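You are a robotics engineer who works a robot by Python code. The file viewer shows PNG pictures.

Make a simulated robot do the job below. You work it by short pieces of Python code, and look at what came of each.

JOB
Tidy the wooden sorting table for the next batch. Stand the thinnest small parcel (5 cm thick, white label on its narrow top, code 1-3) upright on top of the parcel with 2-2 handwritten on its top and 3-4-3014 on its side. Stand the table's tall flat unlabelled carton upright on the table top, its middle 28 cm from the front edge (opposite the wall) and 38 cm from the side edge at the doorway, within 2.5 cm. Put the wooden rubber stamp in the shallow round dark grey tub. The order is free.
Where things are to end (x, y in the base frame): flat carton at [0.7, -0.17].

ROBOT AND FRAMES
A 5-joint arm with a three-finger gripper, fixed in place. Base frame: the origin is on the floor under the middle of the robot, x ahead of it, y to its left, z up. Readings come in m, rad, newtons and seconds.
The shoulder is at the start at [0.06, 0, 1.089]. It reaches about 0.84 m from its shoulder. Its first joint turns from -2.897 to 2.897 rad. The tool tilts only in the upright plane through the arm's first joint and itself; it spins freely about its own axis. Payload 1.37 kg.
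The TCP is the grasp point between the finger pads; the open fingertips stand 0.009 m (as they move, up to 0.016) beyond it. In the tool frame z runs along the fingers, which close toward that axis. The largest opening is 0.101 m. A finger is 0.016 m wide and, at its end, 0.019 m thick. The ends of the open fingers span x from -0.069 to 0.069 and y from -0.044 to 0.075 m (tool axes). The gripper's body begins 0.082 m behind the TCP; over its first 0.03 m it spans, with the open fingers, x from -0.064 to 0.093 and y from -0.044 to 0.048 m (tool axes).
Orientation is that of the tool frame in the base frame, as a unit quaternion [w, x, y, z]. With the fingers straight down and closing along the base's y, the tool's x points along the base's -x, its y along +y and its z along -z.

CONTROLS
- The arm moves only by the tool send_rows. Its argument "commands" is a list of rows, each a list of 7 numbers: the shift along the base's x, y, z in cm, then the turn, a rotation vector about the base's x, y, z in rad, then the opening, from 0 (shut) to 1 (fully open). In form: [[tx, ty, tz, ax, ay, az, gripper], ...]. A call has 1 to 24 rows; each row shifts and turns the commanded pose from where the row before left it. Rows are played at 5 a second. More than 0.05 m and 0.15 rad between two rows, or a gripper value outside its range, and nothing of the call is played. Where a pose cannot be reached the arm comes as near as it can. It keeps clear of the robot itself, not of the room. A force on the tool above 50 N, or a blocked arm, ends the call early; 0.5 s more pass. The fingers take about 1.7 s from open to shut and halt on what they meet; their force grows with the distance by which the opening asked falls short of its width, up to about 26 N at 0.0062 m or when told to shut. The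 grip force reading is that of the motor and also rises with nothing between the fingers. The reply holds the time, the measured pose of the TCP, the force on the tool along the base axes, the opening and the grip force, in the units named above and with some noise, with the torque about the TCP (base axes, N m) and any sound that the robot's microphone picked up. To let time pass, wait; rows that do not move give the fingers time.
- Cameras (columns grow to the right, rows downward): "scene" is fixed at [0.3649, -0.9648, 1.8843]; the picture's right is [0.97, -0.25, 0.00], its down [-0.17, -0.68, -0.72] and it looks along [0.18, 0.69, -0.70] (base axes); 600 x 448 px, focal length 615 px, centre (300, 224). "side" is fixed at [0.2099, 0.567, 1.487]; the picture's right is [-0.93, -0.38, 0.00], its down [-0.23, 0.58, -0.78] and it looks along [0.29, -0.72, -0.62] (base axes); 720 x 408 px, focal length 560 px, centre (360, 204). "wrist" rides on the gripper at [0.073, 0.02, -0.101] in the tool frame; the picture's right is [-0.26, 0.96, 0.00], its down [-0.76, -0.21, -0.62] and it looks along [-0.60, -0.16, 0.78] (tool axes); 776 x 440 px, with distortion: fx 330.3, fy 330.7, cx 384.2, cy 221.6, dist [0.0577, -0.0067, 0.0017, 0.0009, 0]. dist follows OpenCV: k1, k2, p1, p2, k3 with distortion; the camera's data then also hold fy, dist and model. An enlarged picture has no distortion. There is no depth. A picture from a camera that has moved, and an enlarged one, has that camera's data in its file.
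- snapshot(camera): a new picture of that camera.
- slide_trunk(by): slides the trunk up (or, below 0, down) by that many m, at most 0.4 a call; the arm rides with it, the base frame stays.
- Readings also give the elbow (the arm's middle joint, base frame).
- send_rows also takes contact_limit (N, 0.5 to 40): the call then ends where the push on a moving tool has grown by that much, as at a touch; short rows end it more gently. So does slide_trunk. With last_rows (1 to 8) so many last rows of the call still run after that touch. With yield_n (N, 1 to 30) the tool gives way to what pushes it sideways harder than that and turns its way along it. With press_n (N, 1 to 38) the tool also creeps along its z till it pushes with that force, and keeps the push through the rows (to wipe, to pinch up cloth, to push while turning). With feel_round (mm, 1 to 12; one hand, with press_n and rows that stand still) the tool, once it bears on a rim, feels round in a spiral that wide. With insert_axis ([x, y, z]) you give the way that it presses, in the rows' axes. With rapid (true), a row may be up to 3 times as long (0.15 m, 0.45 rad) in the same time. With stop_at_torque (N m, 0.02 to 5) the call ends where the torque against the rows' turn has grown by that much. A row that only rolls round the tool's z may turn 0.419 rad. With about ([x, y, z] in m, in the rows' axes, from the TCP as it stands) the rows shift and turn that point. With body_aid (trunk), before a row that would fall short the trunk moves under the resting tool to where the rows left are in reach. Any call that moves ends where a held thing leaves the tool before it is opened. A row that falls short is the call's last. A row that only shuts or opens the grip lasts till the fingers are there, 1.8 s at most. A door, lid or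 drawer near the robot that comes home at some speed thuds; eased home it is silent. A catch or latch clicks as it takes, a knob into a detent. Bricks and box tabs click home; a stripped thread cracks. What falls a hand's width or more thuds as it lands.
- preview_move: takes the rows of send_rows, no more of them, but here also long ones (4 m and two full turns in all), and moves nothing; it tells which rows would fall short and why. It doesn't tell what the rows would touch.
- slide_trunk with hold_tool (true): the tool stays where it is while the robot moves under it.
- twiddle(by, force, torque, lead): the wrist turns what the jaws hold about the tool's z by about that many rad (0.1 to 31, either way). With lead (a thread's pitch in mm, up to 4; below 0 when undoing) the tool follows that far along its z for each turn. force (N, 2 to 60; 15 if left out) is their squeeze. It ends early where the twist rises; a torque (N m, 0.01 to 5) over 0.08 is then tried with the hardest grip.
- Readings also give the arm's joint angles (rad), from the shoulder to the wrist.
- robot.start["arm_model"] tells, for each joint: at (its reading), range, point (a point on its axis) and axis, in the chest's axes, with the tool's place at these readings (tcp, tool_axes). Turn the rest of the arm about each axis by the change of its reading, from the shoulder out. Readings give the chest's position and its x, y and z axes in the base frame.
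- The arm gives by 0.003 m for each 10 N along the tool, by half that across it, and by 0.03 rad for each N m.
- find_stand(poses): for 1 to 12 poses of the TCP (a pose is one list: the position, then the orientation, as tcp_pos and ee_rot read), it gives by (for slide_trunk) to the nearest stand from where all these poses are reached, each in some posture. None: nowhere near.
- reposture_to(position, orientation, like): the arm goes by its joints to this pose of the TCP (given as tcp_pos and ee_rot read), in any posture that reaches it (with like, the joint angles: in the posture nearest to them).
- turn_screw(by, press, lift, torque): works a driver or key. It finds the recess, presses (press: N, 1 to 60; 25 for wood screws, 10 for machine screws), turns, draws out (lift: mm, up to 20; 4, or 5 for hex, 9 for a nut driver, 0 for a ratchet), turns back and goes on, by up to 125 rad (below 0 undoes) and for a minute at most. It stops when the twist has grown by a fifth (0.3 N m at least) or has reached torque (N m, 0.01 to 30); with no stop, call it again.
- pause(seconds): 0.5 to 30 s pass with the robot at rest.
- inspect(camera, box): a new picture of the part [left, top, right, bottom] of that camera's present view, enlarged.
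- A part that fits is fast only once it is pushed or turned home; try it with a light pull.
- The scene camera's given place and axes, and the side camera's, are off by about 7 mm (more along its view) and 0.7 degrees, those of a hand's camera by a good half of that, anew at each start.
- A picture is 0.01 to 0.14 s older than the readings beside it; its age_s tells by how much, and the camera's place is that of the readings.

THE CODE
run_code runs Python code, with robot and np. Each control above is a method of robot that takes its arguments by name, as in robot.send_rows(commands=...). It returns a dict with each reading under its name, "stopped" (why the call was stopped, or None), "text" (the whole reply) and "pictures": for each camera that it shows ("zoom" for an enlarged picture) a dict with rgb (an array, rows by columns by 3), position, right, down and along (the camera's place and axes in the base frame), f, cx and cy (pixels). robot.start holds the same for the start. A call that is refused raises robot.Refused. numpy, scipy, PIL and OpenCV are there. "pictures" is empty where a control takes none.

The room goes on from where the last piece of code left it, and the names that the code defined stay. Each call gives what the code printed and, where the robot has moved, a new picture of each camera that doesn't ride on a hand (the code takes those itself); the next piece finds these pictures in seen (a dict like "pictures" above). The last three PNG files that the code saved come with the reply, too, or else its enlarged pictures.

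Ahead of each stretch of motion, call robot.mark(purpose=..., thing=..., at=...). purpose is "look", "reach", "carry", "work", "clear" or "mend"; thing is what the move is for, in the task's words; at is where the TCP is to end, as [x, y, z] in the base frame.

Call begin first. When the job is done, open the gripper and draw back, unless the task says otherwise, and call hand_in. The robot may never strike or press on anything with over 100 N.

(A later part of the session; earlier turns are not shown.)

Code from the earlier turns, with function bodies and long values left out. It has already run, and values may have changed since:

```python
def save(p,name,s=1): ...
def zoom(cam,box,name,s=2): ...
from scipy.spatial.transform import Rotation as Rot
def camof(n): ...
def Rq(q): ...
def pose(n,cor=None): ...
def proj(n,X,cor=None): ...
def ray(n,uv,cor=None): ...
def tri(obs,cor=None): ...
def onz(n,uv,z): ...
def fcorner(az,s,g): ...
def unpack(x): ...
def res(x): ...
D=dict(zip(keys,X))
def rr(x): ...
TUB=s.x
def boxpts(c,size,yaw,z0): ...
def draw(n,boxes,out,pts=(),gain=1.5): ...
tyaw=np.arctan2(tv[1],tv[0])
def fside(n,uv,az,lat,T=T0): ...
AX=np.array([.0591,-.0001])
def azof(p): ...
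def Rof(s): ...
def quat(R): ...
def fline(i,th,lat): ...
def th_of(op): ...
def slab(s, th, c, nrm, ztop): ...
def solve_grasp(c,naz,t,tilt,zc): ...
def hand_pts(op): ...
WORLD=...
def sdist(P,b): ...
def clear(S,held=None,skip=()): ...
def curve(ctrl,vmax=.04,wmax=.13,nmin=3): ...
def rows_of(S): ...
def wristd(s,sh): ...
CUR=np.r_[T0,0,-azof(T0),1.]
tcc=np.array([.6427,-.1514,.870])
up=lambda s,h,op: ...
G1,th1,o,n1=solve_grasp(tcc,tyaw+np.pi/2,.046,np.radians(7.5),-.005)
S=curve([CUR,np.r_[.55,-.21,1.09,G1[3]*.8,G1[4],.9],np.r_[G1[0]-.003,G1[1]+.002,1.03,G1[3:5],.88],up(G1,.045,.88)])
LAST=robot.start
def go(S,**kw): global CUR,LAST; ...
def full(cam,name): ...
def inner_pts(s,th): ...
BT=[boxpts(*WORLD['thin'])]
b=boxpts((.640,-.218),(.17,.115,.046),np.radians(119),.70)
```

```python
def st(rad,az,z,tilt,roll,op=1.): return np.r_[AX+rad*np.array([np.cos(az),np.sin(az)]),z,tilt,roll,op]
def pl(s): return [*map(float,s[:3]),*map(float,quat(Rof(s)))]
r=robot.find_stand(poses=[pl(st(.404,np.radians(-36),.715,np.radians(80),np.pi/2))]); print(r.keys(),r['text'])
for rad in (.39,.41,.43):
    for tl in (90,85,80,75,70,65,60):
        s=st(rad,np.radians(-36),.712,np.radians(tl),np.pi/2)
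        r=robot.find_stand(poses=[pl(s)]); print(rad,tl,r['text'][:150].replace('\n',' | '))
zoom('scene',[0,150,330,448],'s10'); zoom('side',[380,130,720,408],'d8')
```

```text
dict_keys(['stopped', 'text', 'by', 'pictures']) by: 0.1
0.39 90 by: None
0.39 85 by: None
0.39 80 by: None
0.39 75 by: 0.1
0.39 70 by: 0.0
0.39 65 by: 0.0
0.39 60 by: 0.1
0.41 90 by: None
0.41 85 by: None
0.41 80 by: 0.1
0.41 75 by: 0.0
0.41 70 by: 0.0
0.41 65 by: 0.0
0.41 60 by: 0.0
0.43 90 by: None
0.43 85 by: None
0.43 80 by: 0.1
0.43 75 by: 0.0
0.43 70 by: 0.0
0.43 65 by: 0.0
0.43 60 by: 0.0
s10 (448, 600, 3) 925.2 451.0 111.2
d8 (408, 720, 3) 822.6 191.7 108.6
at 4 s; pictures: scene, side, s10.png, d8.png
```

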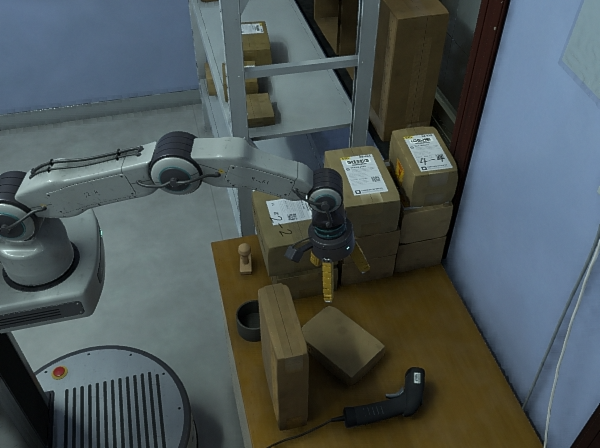

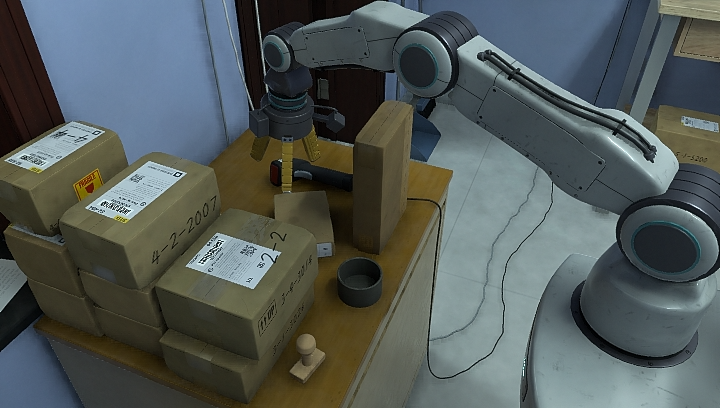

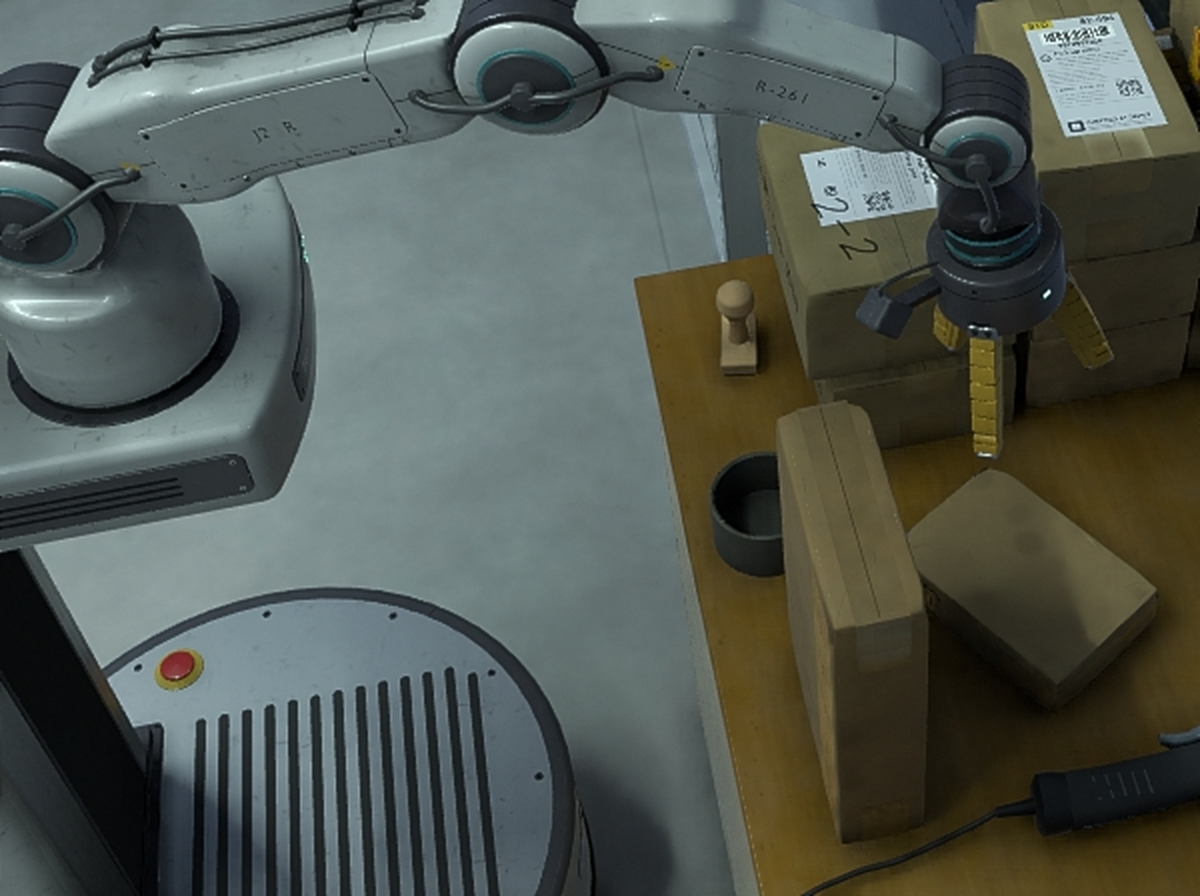

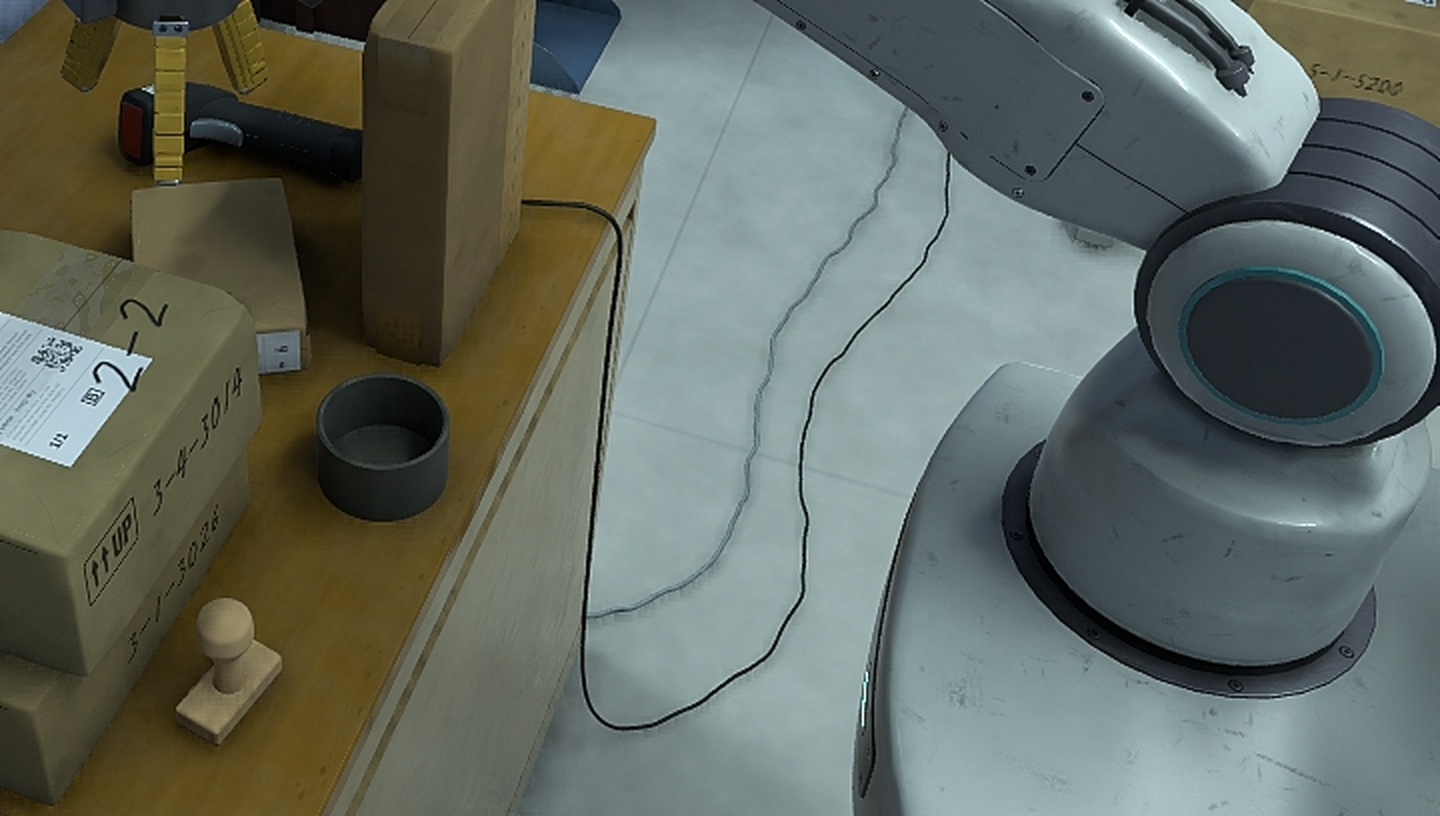

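```python
WORLD['thin']=((.654,-.209),(.17,.114,.046),np.radians(121),.70)
SH=1.089
def arm_ik(s,sh=None):
    sh=sh or SH
    w=s[:3]-.235*Rof(s)[:,2]; az=azof(s); u=np.array([np.cos(az),np.sin(az),0]); S0=np.array([*AX,sh])
    a,b=(w-S0)@u,w[2]-sh; d=np.hypot(a,b); L1,L2=.3395,.2656
    a1=np.arctan2(a,b)-np.arccos(np.clip((L1**2+d*d-L2**2)/(2*L1*d),-1,1)); e=S0+L1*(np.sin(a1)*u+[0,0,np.cos(a1)])
    a2=np.arctan2((w-e)@u,(w-e)[2])%(2*np.pi); q2=a1-.103; q4=a2+.132-q2
    return S0,e,w,d,(q2,q4,np.pi-s[3]-q2-q4)
def arm_clear(S,sh=None):
    out={}; dm=0
    for j,s in enumerate(S):
        S0,e,w,d,q=arm_ik(s,sh); dm=max(dm,d)
        P=np.vstack([np.linspace(S0,e,8),np.linspace(e,w,8)]); rad=np.r_[[.075]*8,.08,[.055]*6,.065]
        for k,b in WORLD.items():
            dd=(sdist(P,b)-rad).min()
            if dd<out.get(k,(.06,))[0]: out[k]=(round(float(dd),4),j)
    return out,round(float(dm),4)
def tub_clear(S,held=None):
    m=1
    for s in S:
        P=hand_pts(s[5])[0]
        if held is not None: P=np.vstack([P,held])
        P=s[:3]+P@Rof(s).T; r=np.linalg.norm(P[:,:2]-TUB[:2],axis=1)
        m=min(m,np.hypot(np.maximum(np.abs(r-.04)-.002,0),np.maximum(P[:,2]-.75,0)).min())
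    return round(float(m),4)
def check(S,held=None,skip=(),sh=None): print(len(S)-1,'rows hand',clear(S,held,skip),'arm',arm_clear(S,sh),'tub',tub_clear(S,held))
for z in (.702,.704,.706,.708): print(z,[round(np.linalg.norm(onz(n,uv,z)[:2]-TUB[:2]),4) for n,uv in (('d2',(1215,415)),('w1',(531,385)),('w1',(400,558)),('s1',(270,432)))])
print('inner r',[round(np.linalg.norm(onz(n,uv,.75)[:2]-TUB[:2]),4) for n,uv in (('d2',(1103,405)),('d2',(1333,408)),('w1',(617,430)),('s1',(134,460)))])
print('2-2 face',tri({'d2':(946,361),'w1':(1080,738)}),tri({'d2':(797,534),'s3':(428,385)}))
print('stamp top corners',tri({'s3':(303,765),'d3':(738,492),'w1':(1096,240)}),tri({'s3':(387,760),'w1':(1048,364)}),tri({'d3':(612,650),'w1':(1355,225)}))
BALL=D['ball'].copy()
def along(s,d,op=None):
    o=np.array(s,float); o[:3]+=d*Rof(s)[:,2]
    if op is not None: o[5]=op
    return o
G2=along(np.r_[BALL,np.radians(15),np.radians(82),.55],-.002)
S=curve([CUR,np.r_[.63,-.12,.97,.15,.9,.75],np.r_[.52,-.0,.99,.22,1.25,.58],along(G2,-.18),along(G2,-.05)]); check(S); SA=S
check(curve([S[-1],G2]))
print(robot.preview_move(commands=rows_of(S))['text'])
```

```text
0.702 [np.float64(0.0417), np.float64(0.0397), np.float64(0.0413), np.float64(0.0412)]
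0.704 [np.float64(0.0398), np.float64(0.0388), np.float64(0.0401), np.float64(0.0396)]
0.706 [np.float64(0.0378), np.float64(0.0379), np.float64(0.0389), np.float64(0.0381)]
0.708 [np.float64(0.0359), np.float64(0.037), np.float64(0.0377), np.float64(0.0366)]
inner r [np.float64(0.038), np.float64(0.0383), np.float64(0.0381), np.float64(0.038)]
2-2 face [ 0.53023993 -0.00555882  0.84034092] [0.53019171 0.08518318 0.85831833]
stamp top corners [0.47643384 0.06191861 0.71600383] [0.50474656 0.05877591 0.71457545] [0.48725724 0.12138122 0.71702597]
14 rows hand {'carton': (0.0232, 0), '2-2': (0.0118, 14), '4-2': (0.057, 4), 'low': (0.0264, 14)} arm ({}, 0.5858) tub 0.1172
3 rows hand {'2-2': (-0.0009, 3), 'low': (0.0056, 3), 'table': (0.0411, 3)} arm ({}, 0.3961) tub 0.1024
every row is in reach
at 4 s; pictures: scene, side
```

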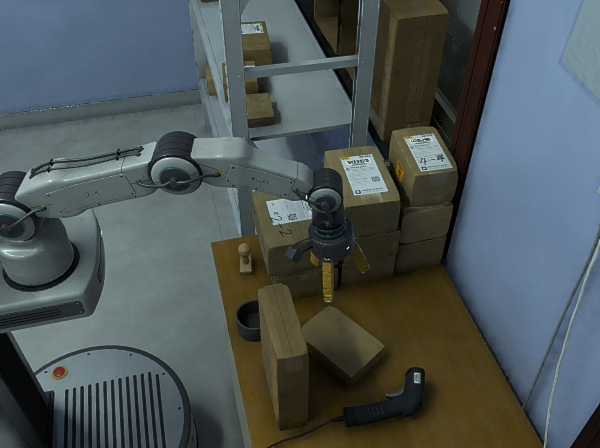

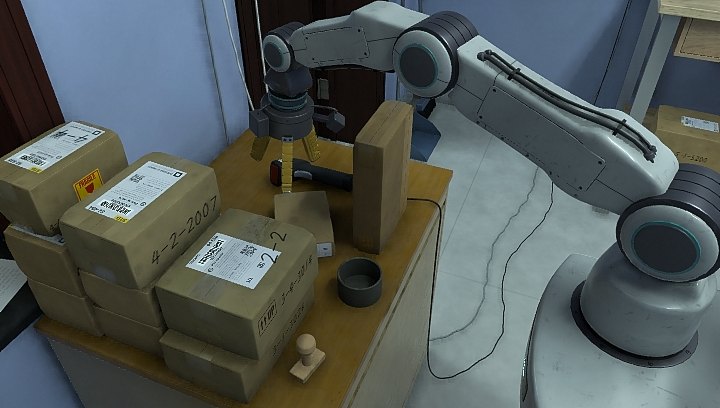

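```python
print([onz(n,uv,.70).round(4) for n,uv in (('d3',(283,793)),('d3',(674,192)),('d3',(480,500)),('w1',(580,607)),('w1',(1100,482)))], tri({'d3':(435,503),'w1':(1278,524)}))
WORLD['2-2']=((.615,.062),(.17,.205,.105),0,.785); WORLD['low']=((.62,.07),(.16,.24,.09),0,.70)
for tl in (15,18,21):
    G2=along(np.r_[BALL,np.radians(tl),np.radians(78),.5],-.002); check(curve([along(G2,-.05),G2]))
G2=along(np.r_[BALL,np.radians(18),np.radians(78),.5],-.002)
S=curve([CUR,np.r_[.63,-.12,.97,.15,.9,.75],np.r_[.52,-.0,.99,.24,1.22,.53],along(G2,-.18),along(G2,-.05)]); check(S)
print([clear([s]).get('2-2',(None,))[0] for s in S]); print([clear([s]).get('carton',(None,))[0] for s in S])
```

```text
[array([0.5543, 0.1837, 0.7   ]), array([ 0.5496, -0.0441,  0.7   ]), array([0.5505, 0.0816, 0.7   ]), array([ 0.5516, -0.041 ,  0.7   ]), array([0.5507, 0.092 , 0.7   ])] [0.54903218 0.10901258 0.73759637]
3 rows hand {'2-2': (0.0078, 2), 'low': (0.012, 3), 'table': (0.041, 3)} arm ({}, 0.3961) tub 0.1025
3 rows hand {'2-2': (0.0081, 3), 'low': (0.0117, 3), 'table': (0.0389, 3)} arm ({}, 0.3854) tub 0.1
3 rows hand {'2-2': (0.0089, 3), 'low': (0.0115, 3), 'table': (0.0368, 3)} arm ({}, 0.3753) tub 0.0975
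14 rows hand {'carton': (0.0232, 0), '2-2': (0.0169, 14), '4-2': (0.0577, 4), 'low': (0.0322, 14)} arm ({}, 0.5858) tub 0.1163
[0.0543, 0.0516, 0.0494, 0.0524, 0.0586, 0.0617, 0.0631, 0.0661, 0.0638, 0.0555, 0.0396, 0.0316, 0.0267, 0.0205, 0.0169]
[0.0232, 0.0291, 0.0438, 0.062, 0.0693, None, None, None, None, None, None, None, None, None, None]
at 4 s; pictures: none, as the robot has not moved
```

```python
WORLD['low']=((.625,.07),(.154,.232,.09),-.015,.70)
G2=along(np.r_[BALL,np.radians(16),np.radians(78),.5],-.002)
S=curve([CUR,np.r_[.63,-.12,.96,.15,.9,.75],np.r_[.52,-.0,.98,.22,1.22,.52],along(G2,-.18)+[-.005,0,0,0,0,0],along(G2,-.05)]); check(S)
robot.mark(purpose='reach',thing='wooden rubber stamp',at=G2[:3].round(4).tolist())
r=go(S)
full('wrist','w9'); zoom('scene',[170,170,330,290],'s11'); zoom('side',[200,250,470,403],'d9')
for n,o_ in (('w9','o1.png'),('s11','o2.png'),('d9','o3.png')): draw(n,[boxpts(*WORLD['2-2'])],o_,inner_pts(CUR,th_of(.5))+[BALL],gain=1.2)
```

```text
13 rows hand {'carton': (0.0232, 0), '2-2': (0.0154, 13), '4-2': (0.06, 3), 'low': (0.0374, 13)} arm ({}, 0.5858) tub 0.1168
clock: 7.4
tcp_pos: [0.482, 0.0869, 0.8166]
ee_rot: [0.115, -0.697, 0.704, -0.076]
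wrist_force: [0.1, 0.5, -0.1]
moment: [0.0, 0.01, 0.02]
width: 0.0504
grip_force: 2.8
joint angles: [-0.202, 0.826, 0.0, 2.082, 0.0, -0.042, -1.361]
elbow: [0.3294, 0.0545, 1.2904]
joints allow a turn about the tool's z of: [4.363, -1.571]
trunk travel left (down, up): [-0.488, 0.102]
chest position: [-0.0004, 0.0021, 1.0889]
chest axes: [[1.0, 0.0, -0.0001], [0.0, 1.0, -0.0009], [0.0001, 0.0009, 1.0]]
pos err [ 0.0003 -0.0001  0.0016] rot err [-0.0014  0.0025 -0.0038]
w9 (443, 776, 3) 340.3 385.5 223.4
s11 (448, 600, 3) 2297.6 486.7 201.6
d9 (408, 720, 3) 1494.6 426.7 -122.7
at 7 s; pictures: scene, side, o1.png, o2.png, o3.png
```

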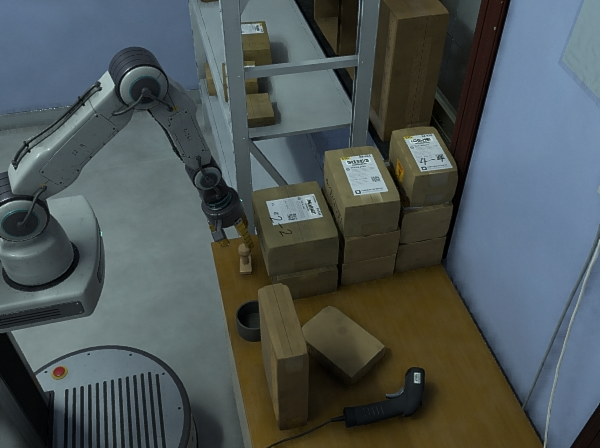

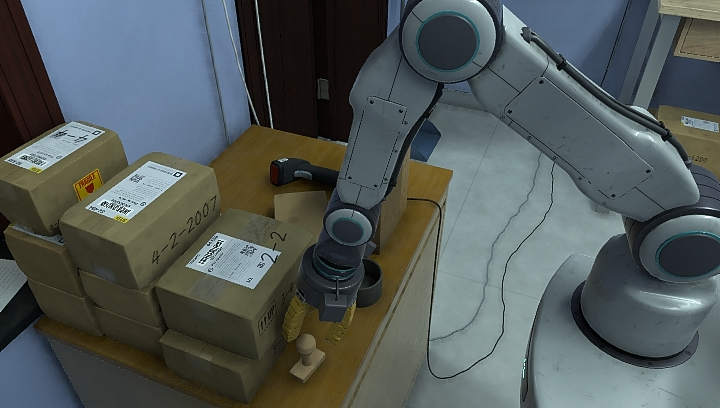

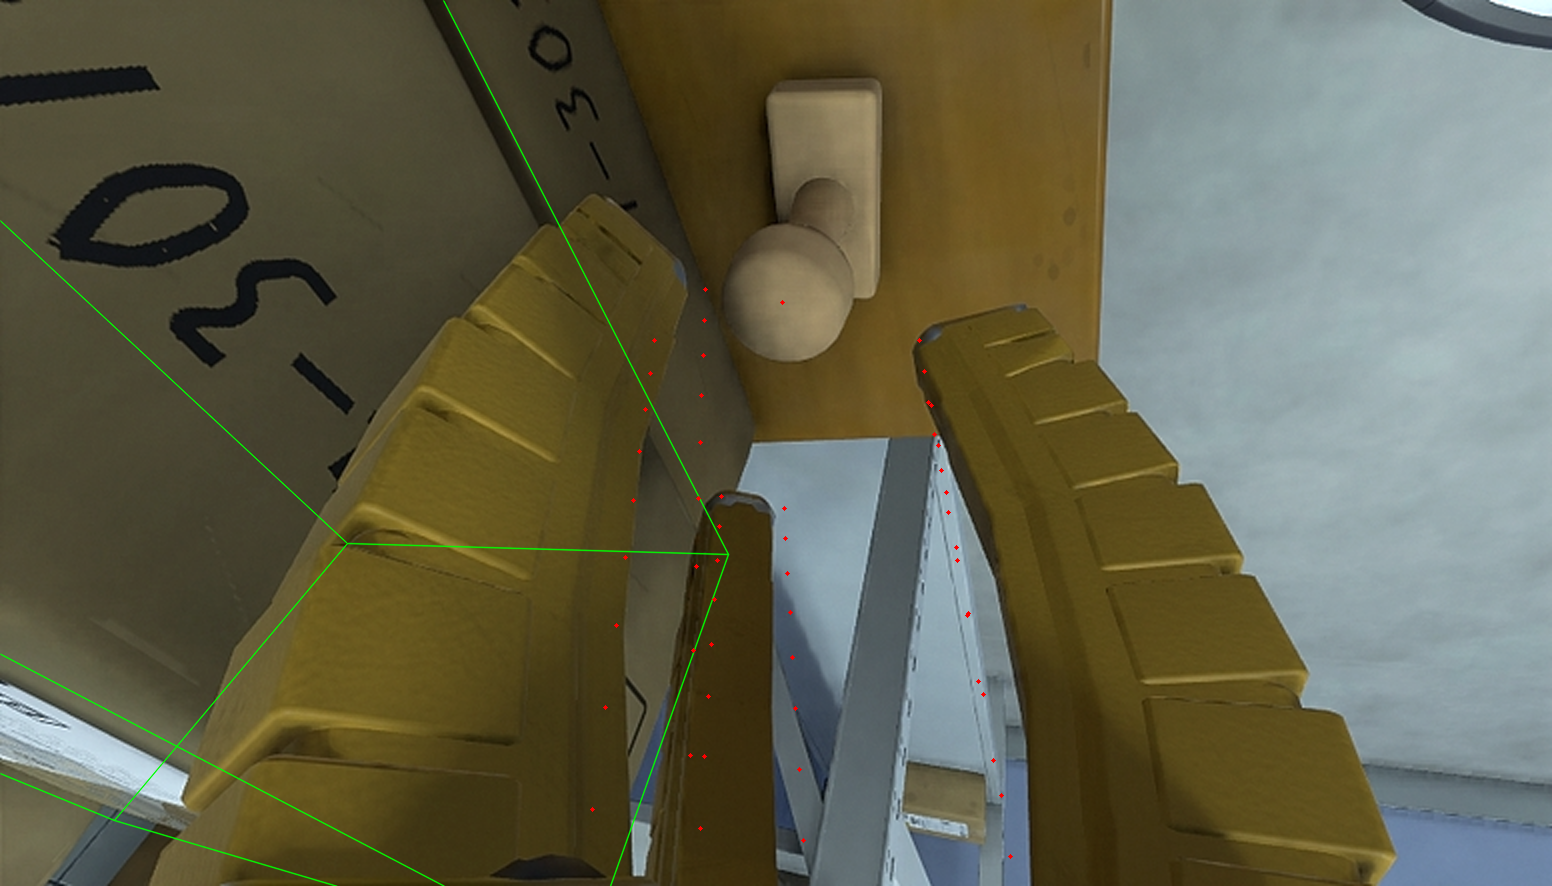

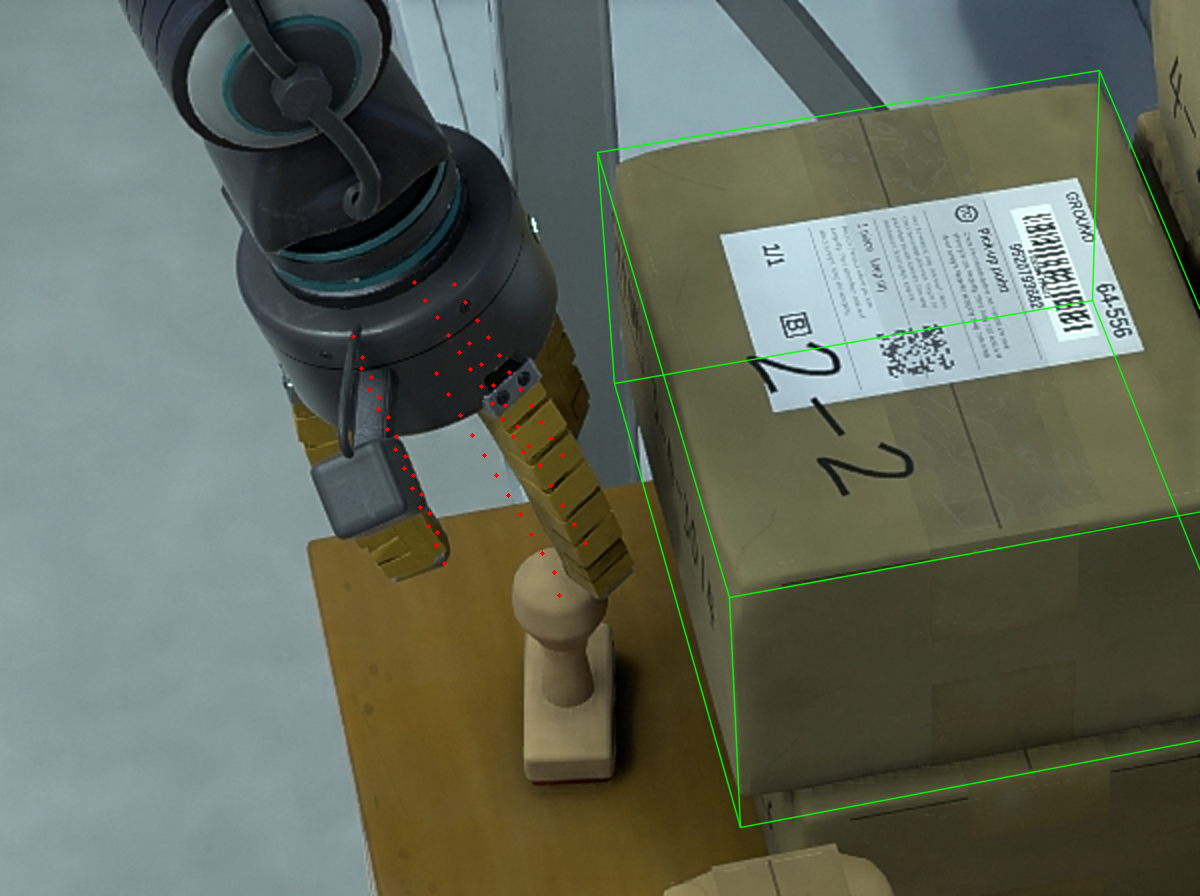

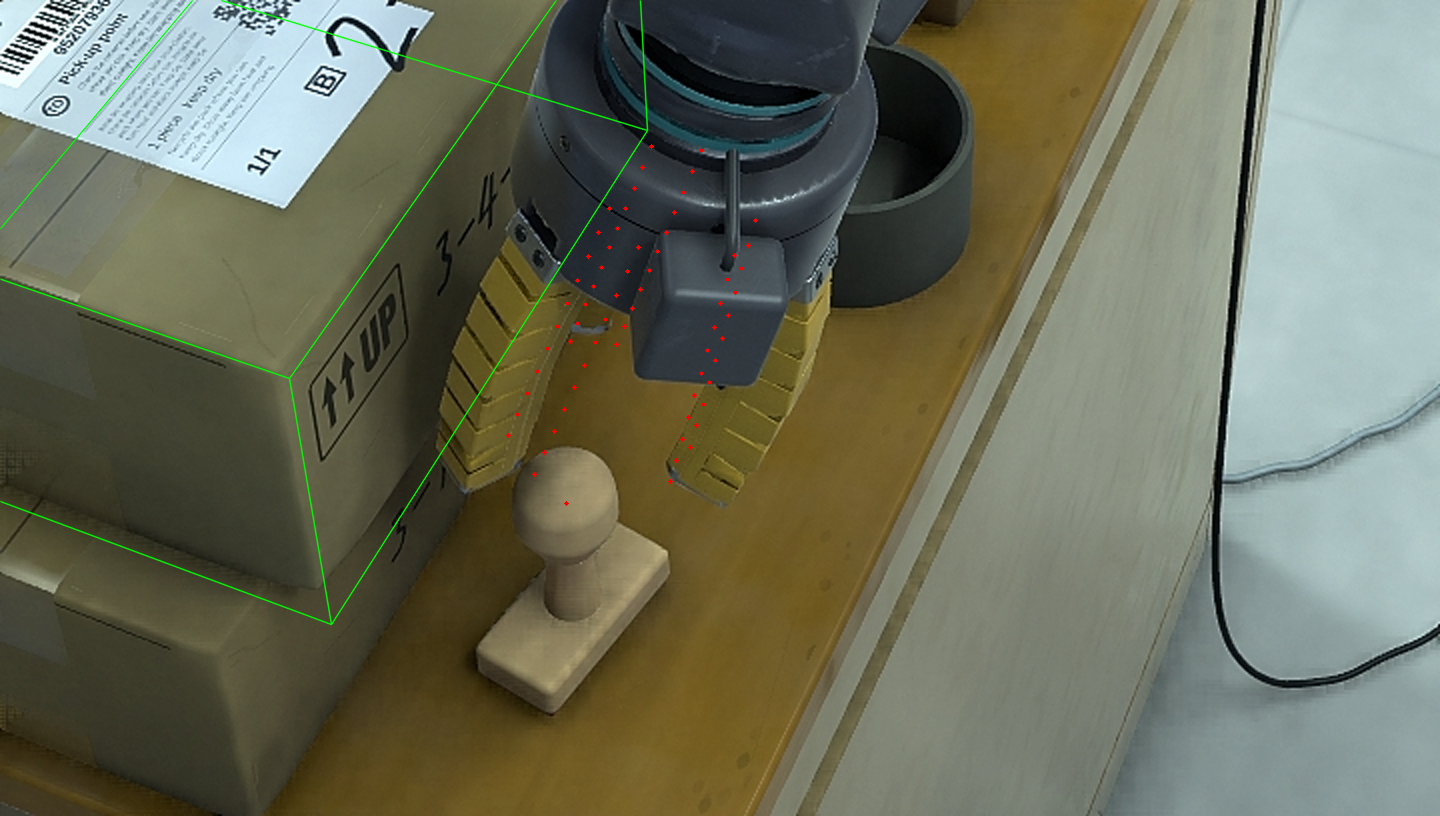

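```python
G2=np.r_[BALL+[-.0025,-.0005,-.0005],G2[3:5],.48]
S=curve([CUR,G2],vmax=.025)
S=np.vstack([S,[up(G2,0,o) for o in (.40,.33,.27,.27,.27)]])
r=go(S)
full('wrist','w10'); zoom('scene',[170,180,330,300],'s12'); zoom('side',[200,250,470,403],'d10')
```

```text
clock: 10.7
tcp_pos: [0.4925, 0.0915, 0.7652]
ee_rot: [0.116, -0.698, 0.702, -0.076]
wrist_force: [1.4, 0.2, 2.0]
mean force: [0.17, -0.01, 0.54]
moment: [0.0, -0.01, 0.01]
width: 0.0267
grip_force: 8.3
joint angles: [-0.204, 0.986, 0.0, 1.995, 0.0, -0.119, -1.36]
elbow: [0.3533, 0.0582, 1.2456]
joints allow a turn about the tool's z of: [4.363, -1.571]
trunk travel left (down, up): [-0.488, 0.102]
chest position: [-0.0003, 0.0022, 1.0889]
chest axes: [[1.0, 0.0, -0.0002], [0.0, 1.0, -0.001], [0.0002, 0.001, 1.0]]
pos err [-0.0008  0.0022  0.0007] rot err [-0.0005  0.0008  0.0005]
w10 (443, 776, 3) 340.3 385.5 223.4
s12 (448, 600, 3) 2297.6 486.7 164.3
d10 (408, 720, 3) 1494.6 426.7 -122.7
at 11 s; pictures: scene, side, w10.png, s12.png, d10.png
```

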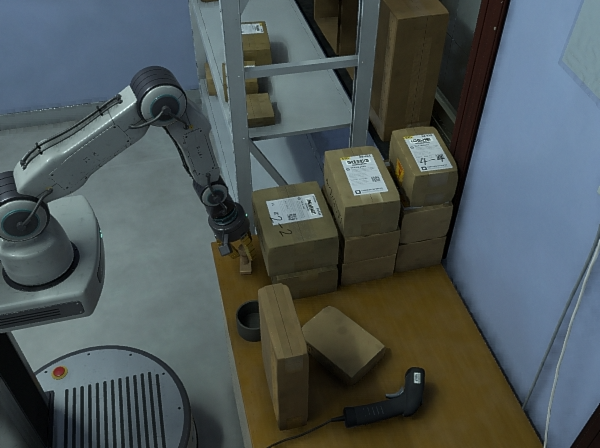

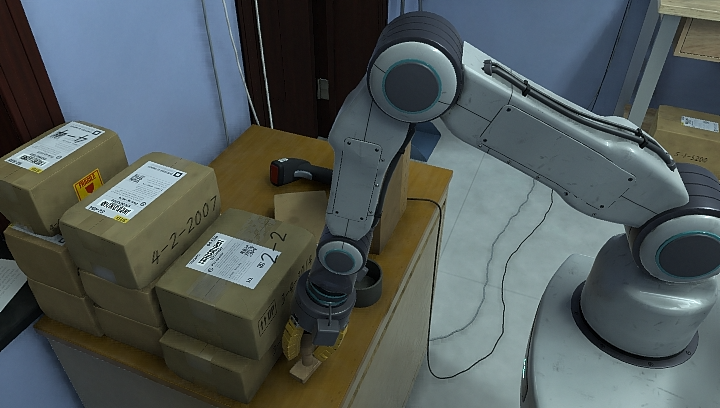

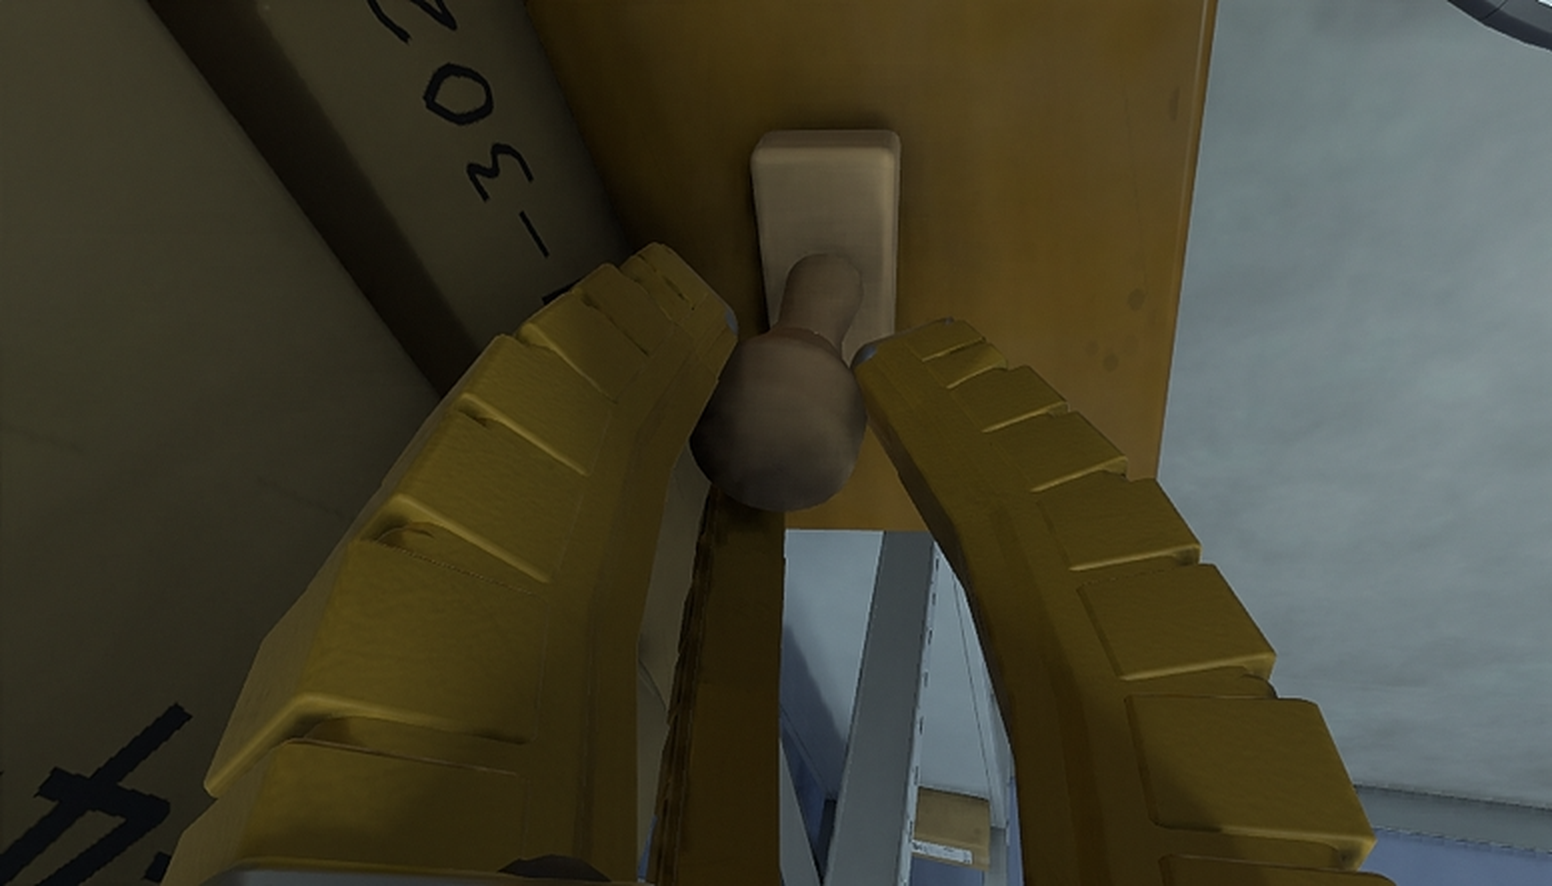

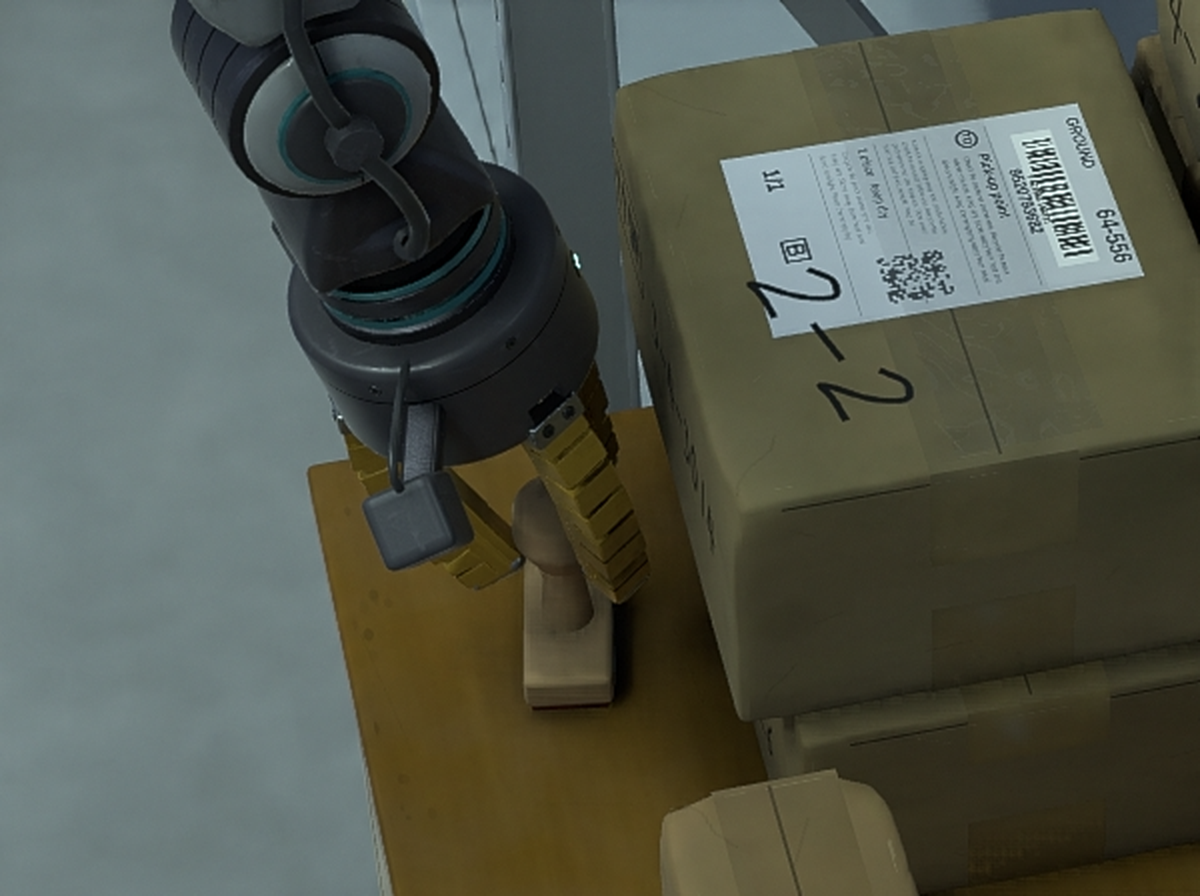

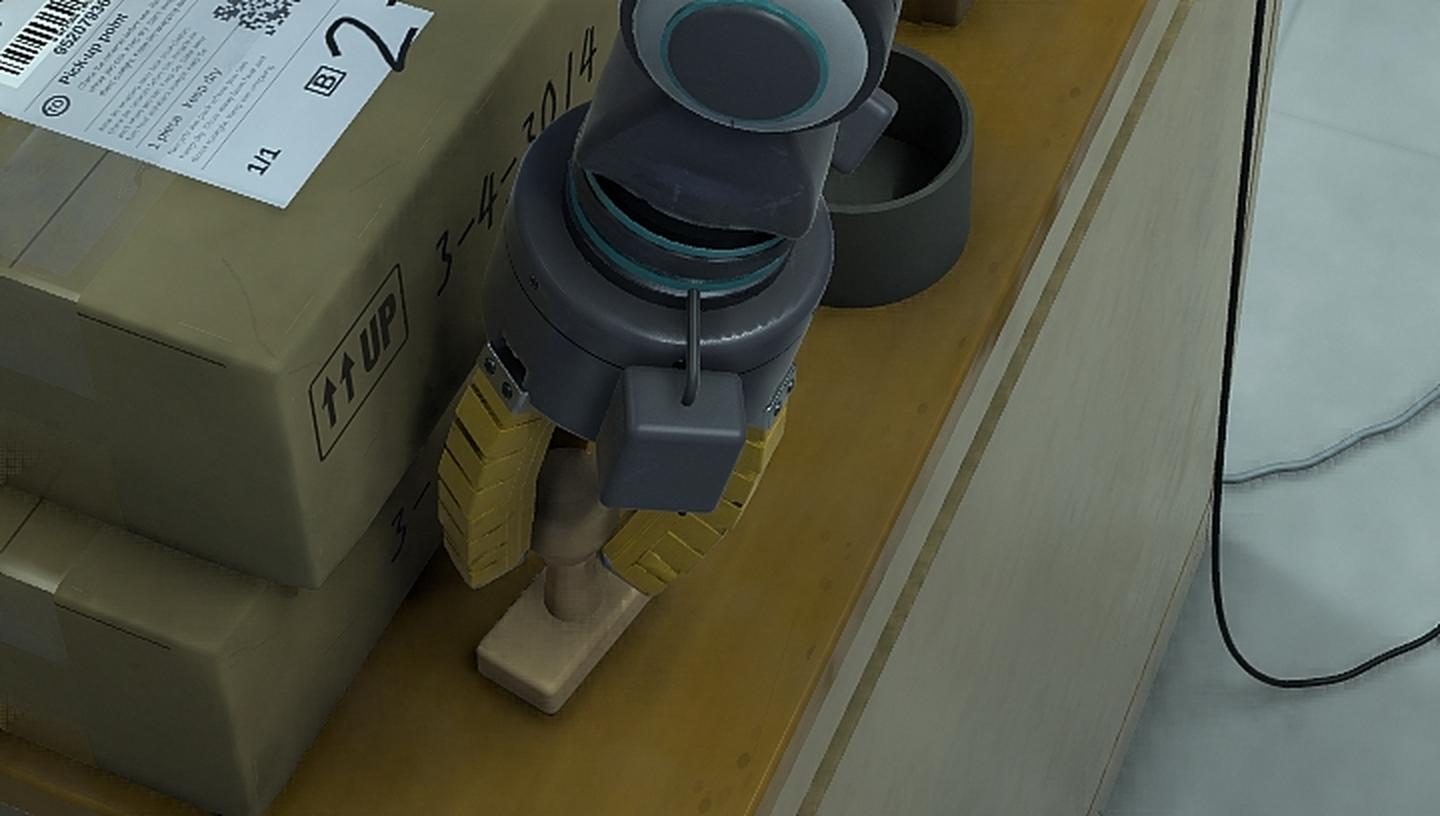

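```python
def to_tool(s,P): return (np.asarray(P)-s[:3])@Rof(s)
def place_pose(g,ptool,target):
    s=np.array(g,float); s[:3]=target
    for _ in range(20): s[:3]=np.asarray(target)-Rof(s)@ptool
    return s
G2[5]=.21
HS=to_tool(G2,boxpts((.496,.090),(.03,.061,.018),np.radians(-10),.70))
P2=place_pose(G2,to_tool(G2,BALL),[TUB[0],TUB[1],BALL[2]+.006]); print(P2)
S=curve([G2,along(G2,-.06)+[-.004,0,0,0,0,0],np.r_[.465,0,.865,G2[3:]],up(P2,.1,.21),up(P2,.055,.21)],vmax=.035); check(S[1:],HS)
S2=curve([S[-1],P2],vmax=.01); check(S2,HS); check([up(P2,0,.42)])
assert clear(S,HS).get('carton',(1,))[0]>.008 and clear(S2,HS).get('carton',(1,))[0]>.008
r=go(np.array([CUR,G2]))
robot.mark(purpose='carry',thing='wooden rubber stamp',at=P2[:3].round(4).tolist())
r=go(S)
full('wrist','w11'); zoom('scene',[170,240,330,360],'s13'); zoom('side',[250,190,470,315],'d11')
```

```text
[ 0.47922963 -0.1005661   0.77046488  0.27925268  1.36135682  0.21      ]
9 rows hand {'2-2': (0.0174, 0), 'low': (0.0312, 0), 'table': (0.0103, 0), 'carton': (0.0619, 9)} arm ({}, 0.3851) tub 0.0116
8 rows hand {'carton': (0.0619, 8), '2-2': (0.0432, 6), 'low': (0.0514, 8), 'table': (0.006, 8), 'thin': (0.076, 8)} arm ({}, 0.3787) tub 0.0038
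0 rows hand {'carton': (0.0574, 0), 'thin': (0.0733, 0), '2-2': (0.0374, 0), 'low': (0.0437, 0), 'table': (0.0441, 0)} arm ({}, 0.3787) tub 0.0
clock: 11.5
tcp_pos: [0.4926, 0.0914, 0.7657]
ee_rot: [0.117, -0.698, 0.702, -0.076]
wrist_force: [1.2, 0.4, 1.3]
mean force: [0.51, 0.23, 1.29]
moment: [0.02, -0.08, 0.0]
width: 0.0231
grip_force: 22.9
joint angles: [-0.204, 0.984, 0.0, 1.998, 0.0, -0.122, -1.36]
elbow: [0.3533, 0.0582, 1.2456]
joints allow a turn about the tool's z of: [4.363, -1.571]
trunk travel left (down, up): [-0.488, 0.102]
chest position: [-0.0004, 0.0022, 1.0889]
chest axes: [[1.0, 0.0, -0.0001], [0.0, 1.0, -0.001], [0.0001, 0.001, 1.0]]
pos err [-0.0007  0.0021  0.0012] rot err [ 0.0009 -0.0006  0.0007]
clock: 14.7
tcp_pos: [0.4793, -0.0984, 0.8249]
ee_rot: [0.095, -0.53, 0.837, -0.098]
wrist_force: [0.1, 0.3, 0.5]
moment: [0.01, 0.0, -0.02]
width: 0.0231
grip_force: 17.7
joint angles: [0.232, 0.805, 0.0, 2.086, 0.0, -0.024, -1.36]
elbow: [0.3213, -0.0624, 1.2951]
joints allow a turn about the tool's z of: [4.363, -1.571]
trunk travel left (down, up): [-0.488, 0.102]
chest position: [0.0002, 0.001, 1.0887]
chest axes: [[1.0, 0.0, -0.0002], [0.0, 1.0, -0.0004], [0.0002, 0.0004, 1.0]]
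pos err [ 0.0001  0.0022 -0.0006] rot err [0.0002 0.0055 0.0022]
w11 (443, 776, 3) 340.3 385.5 223.4
s13 (448, 600, 3) 2297.6 486.7 -59.7
d11 (408, 720, 3) 1829.4 360.0 45.7
at 15 s; pictures: scene, side, w11.png, s13.png, d11.png
```

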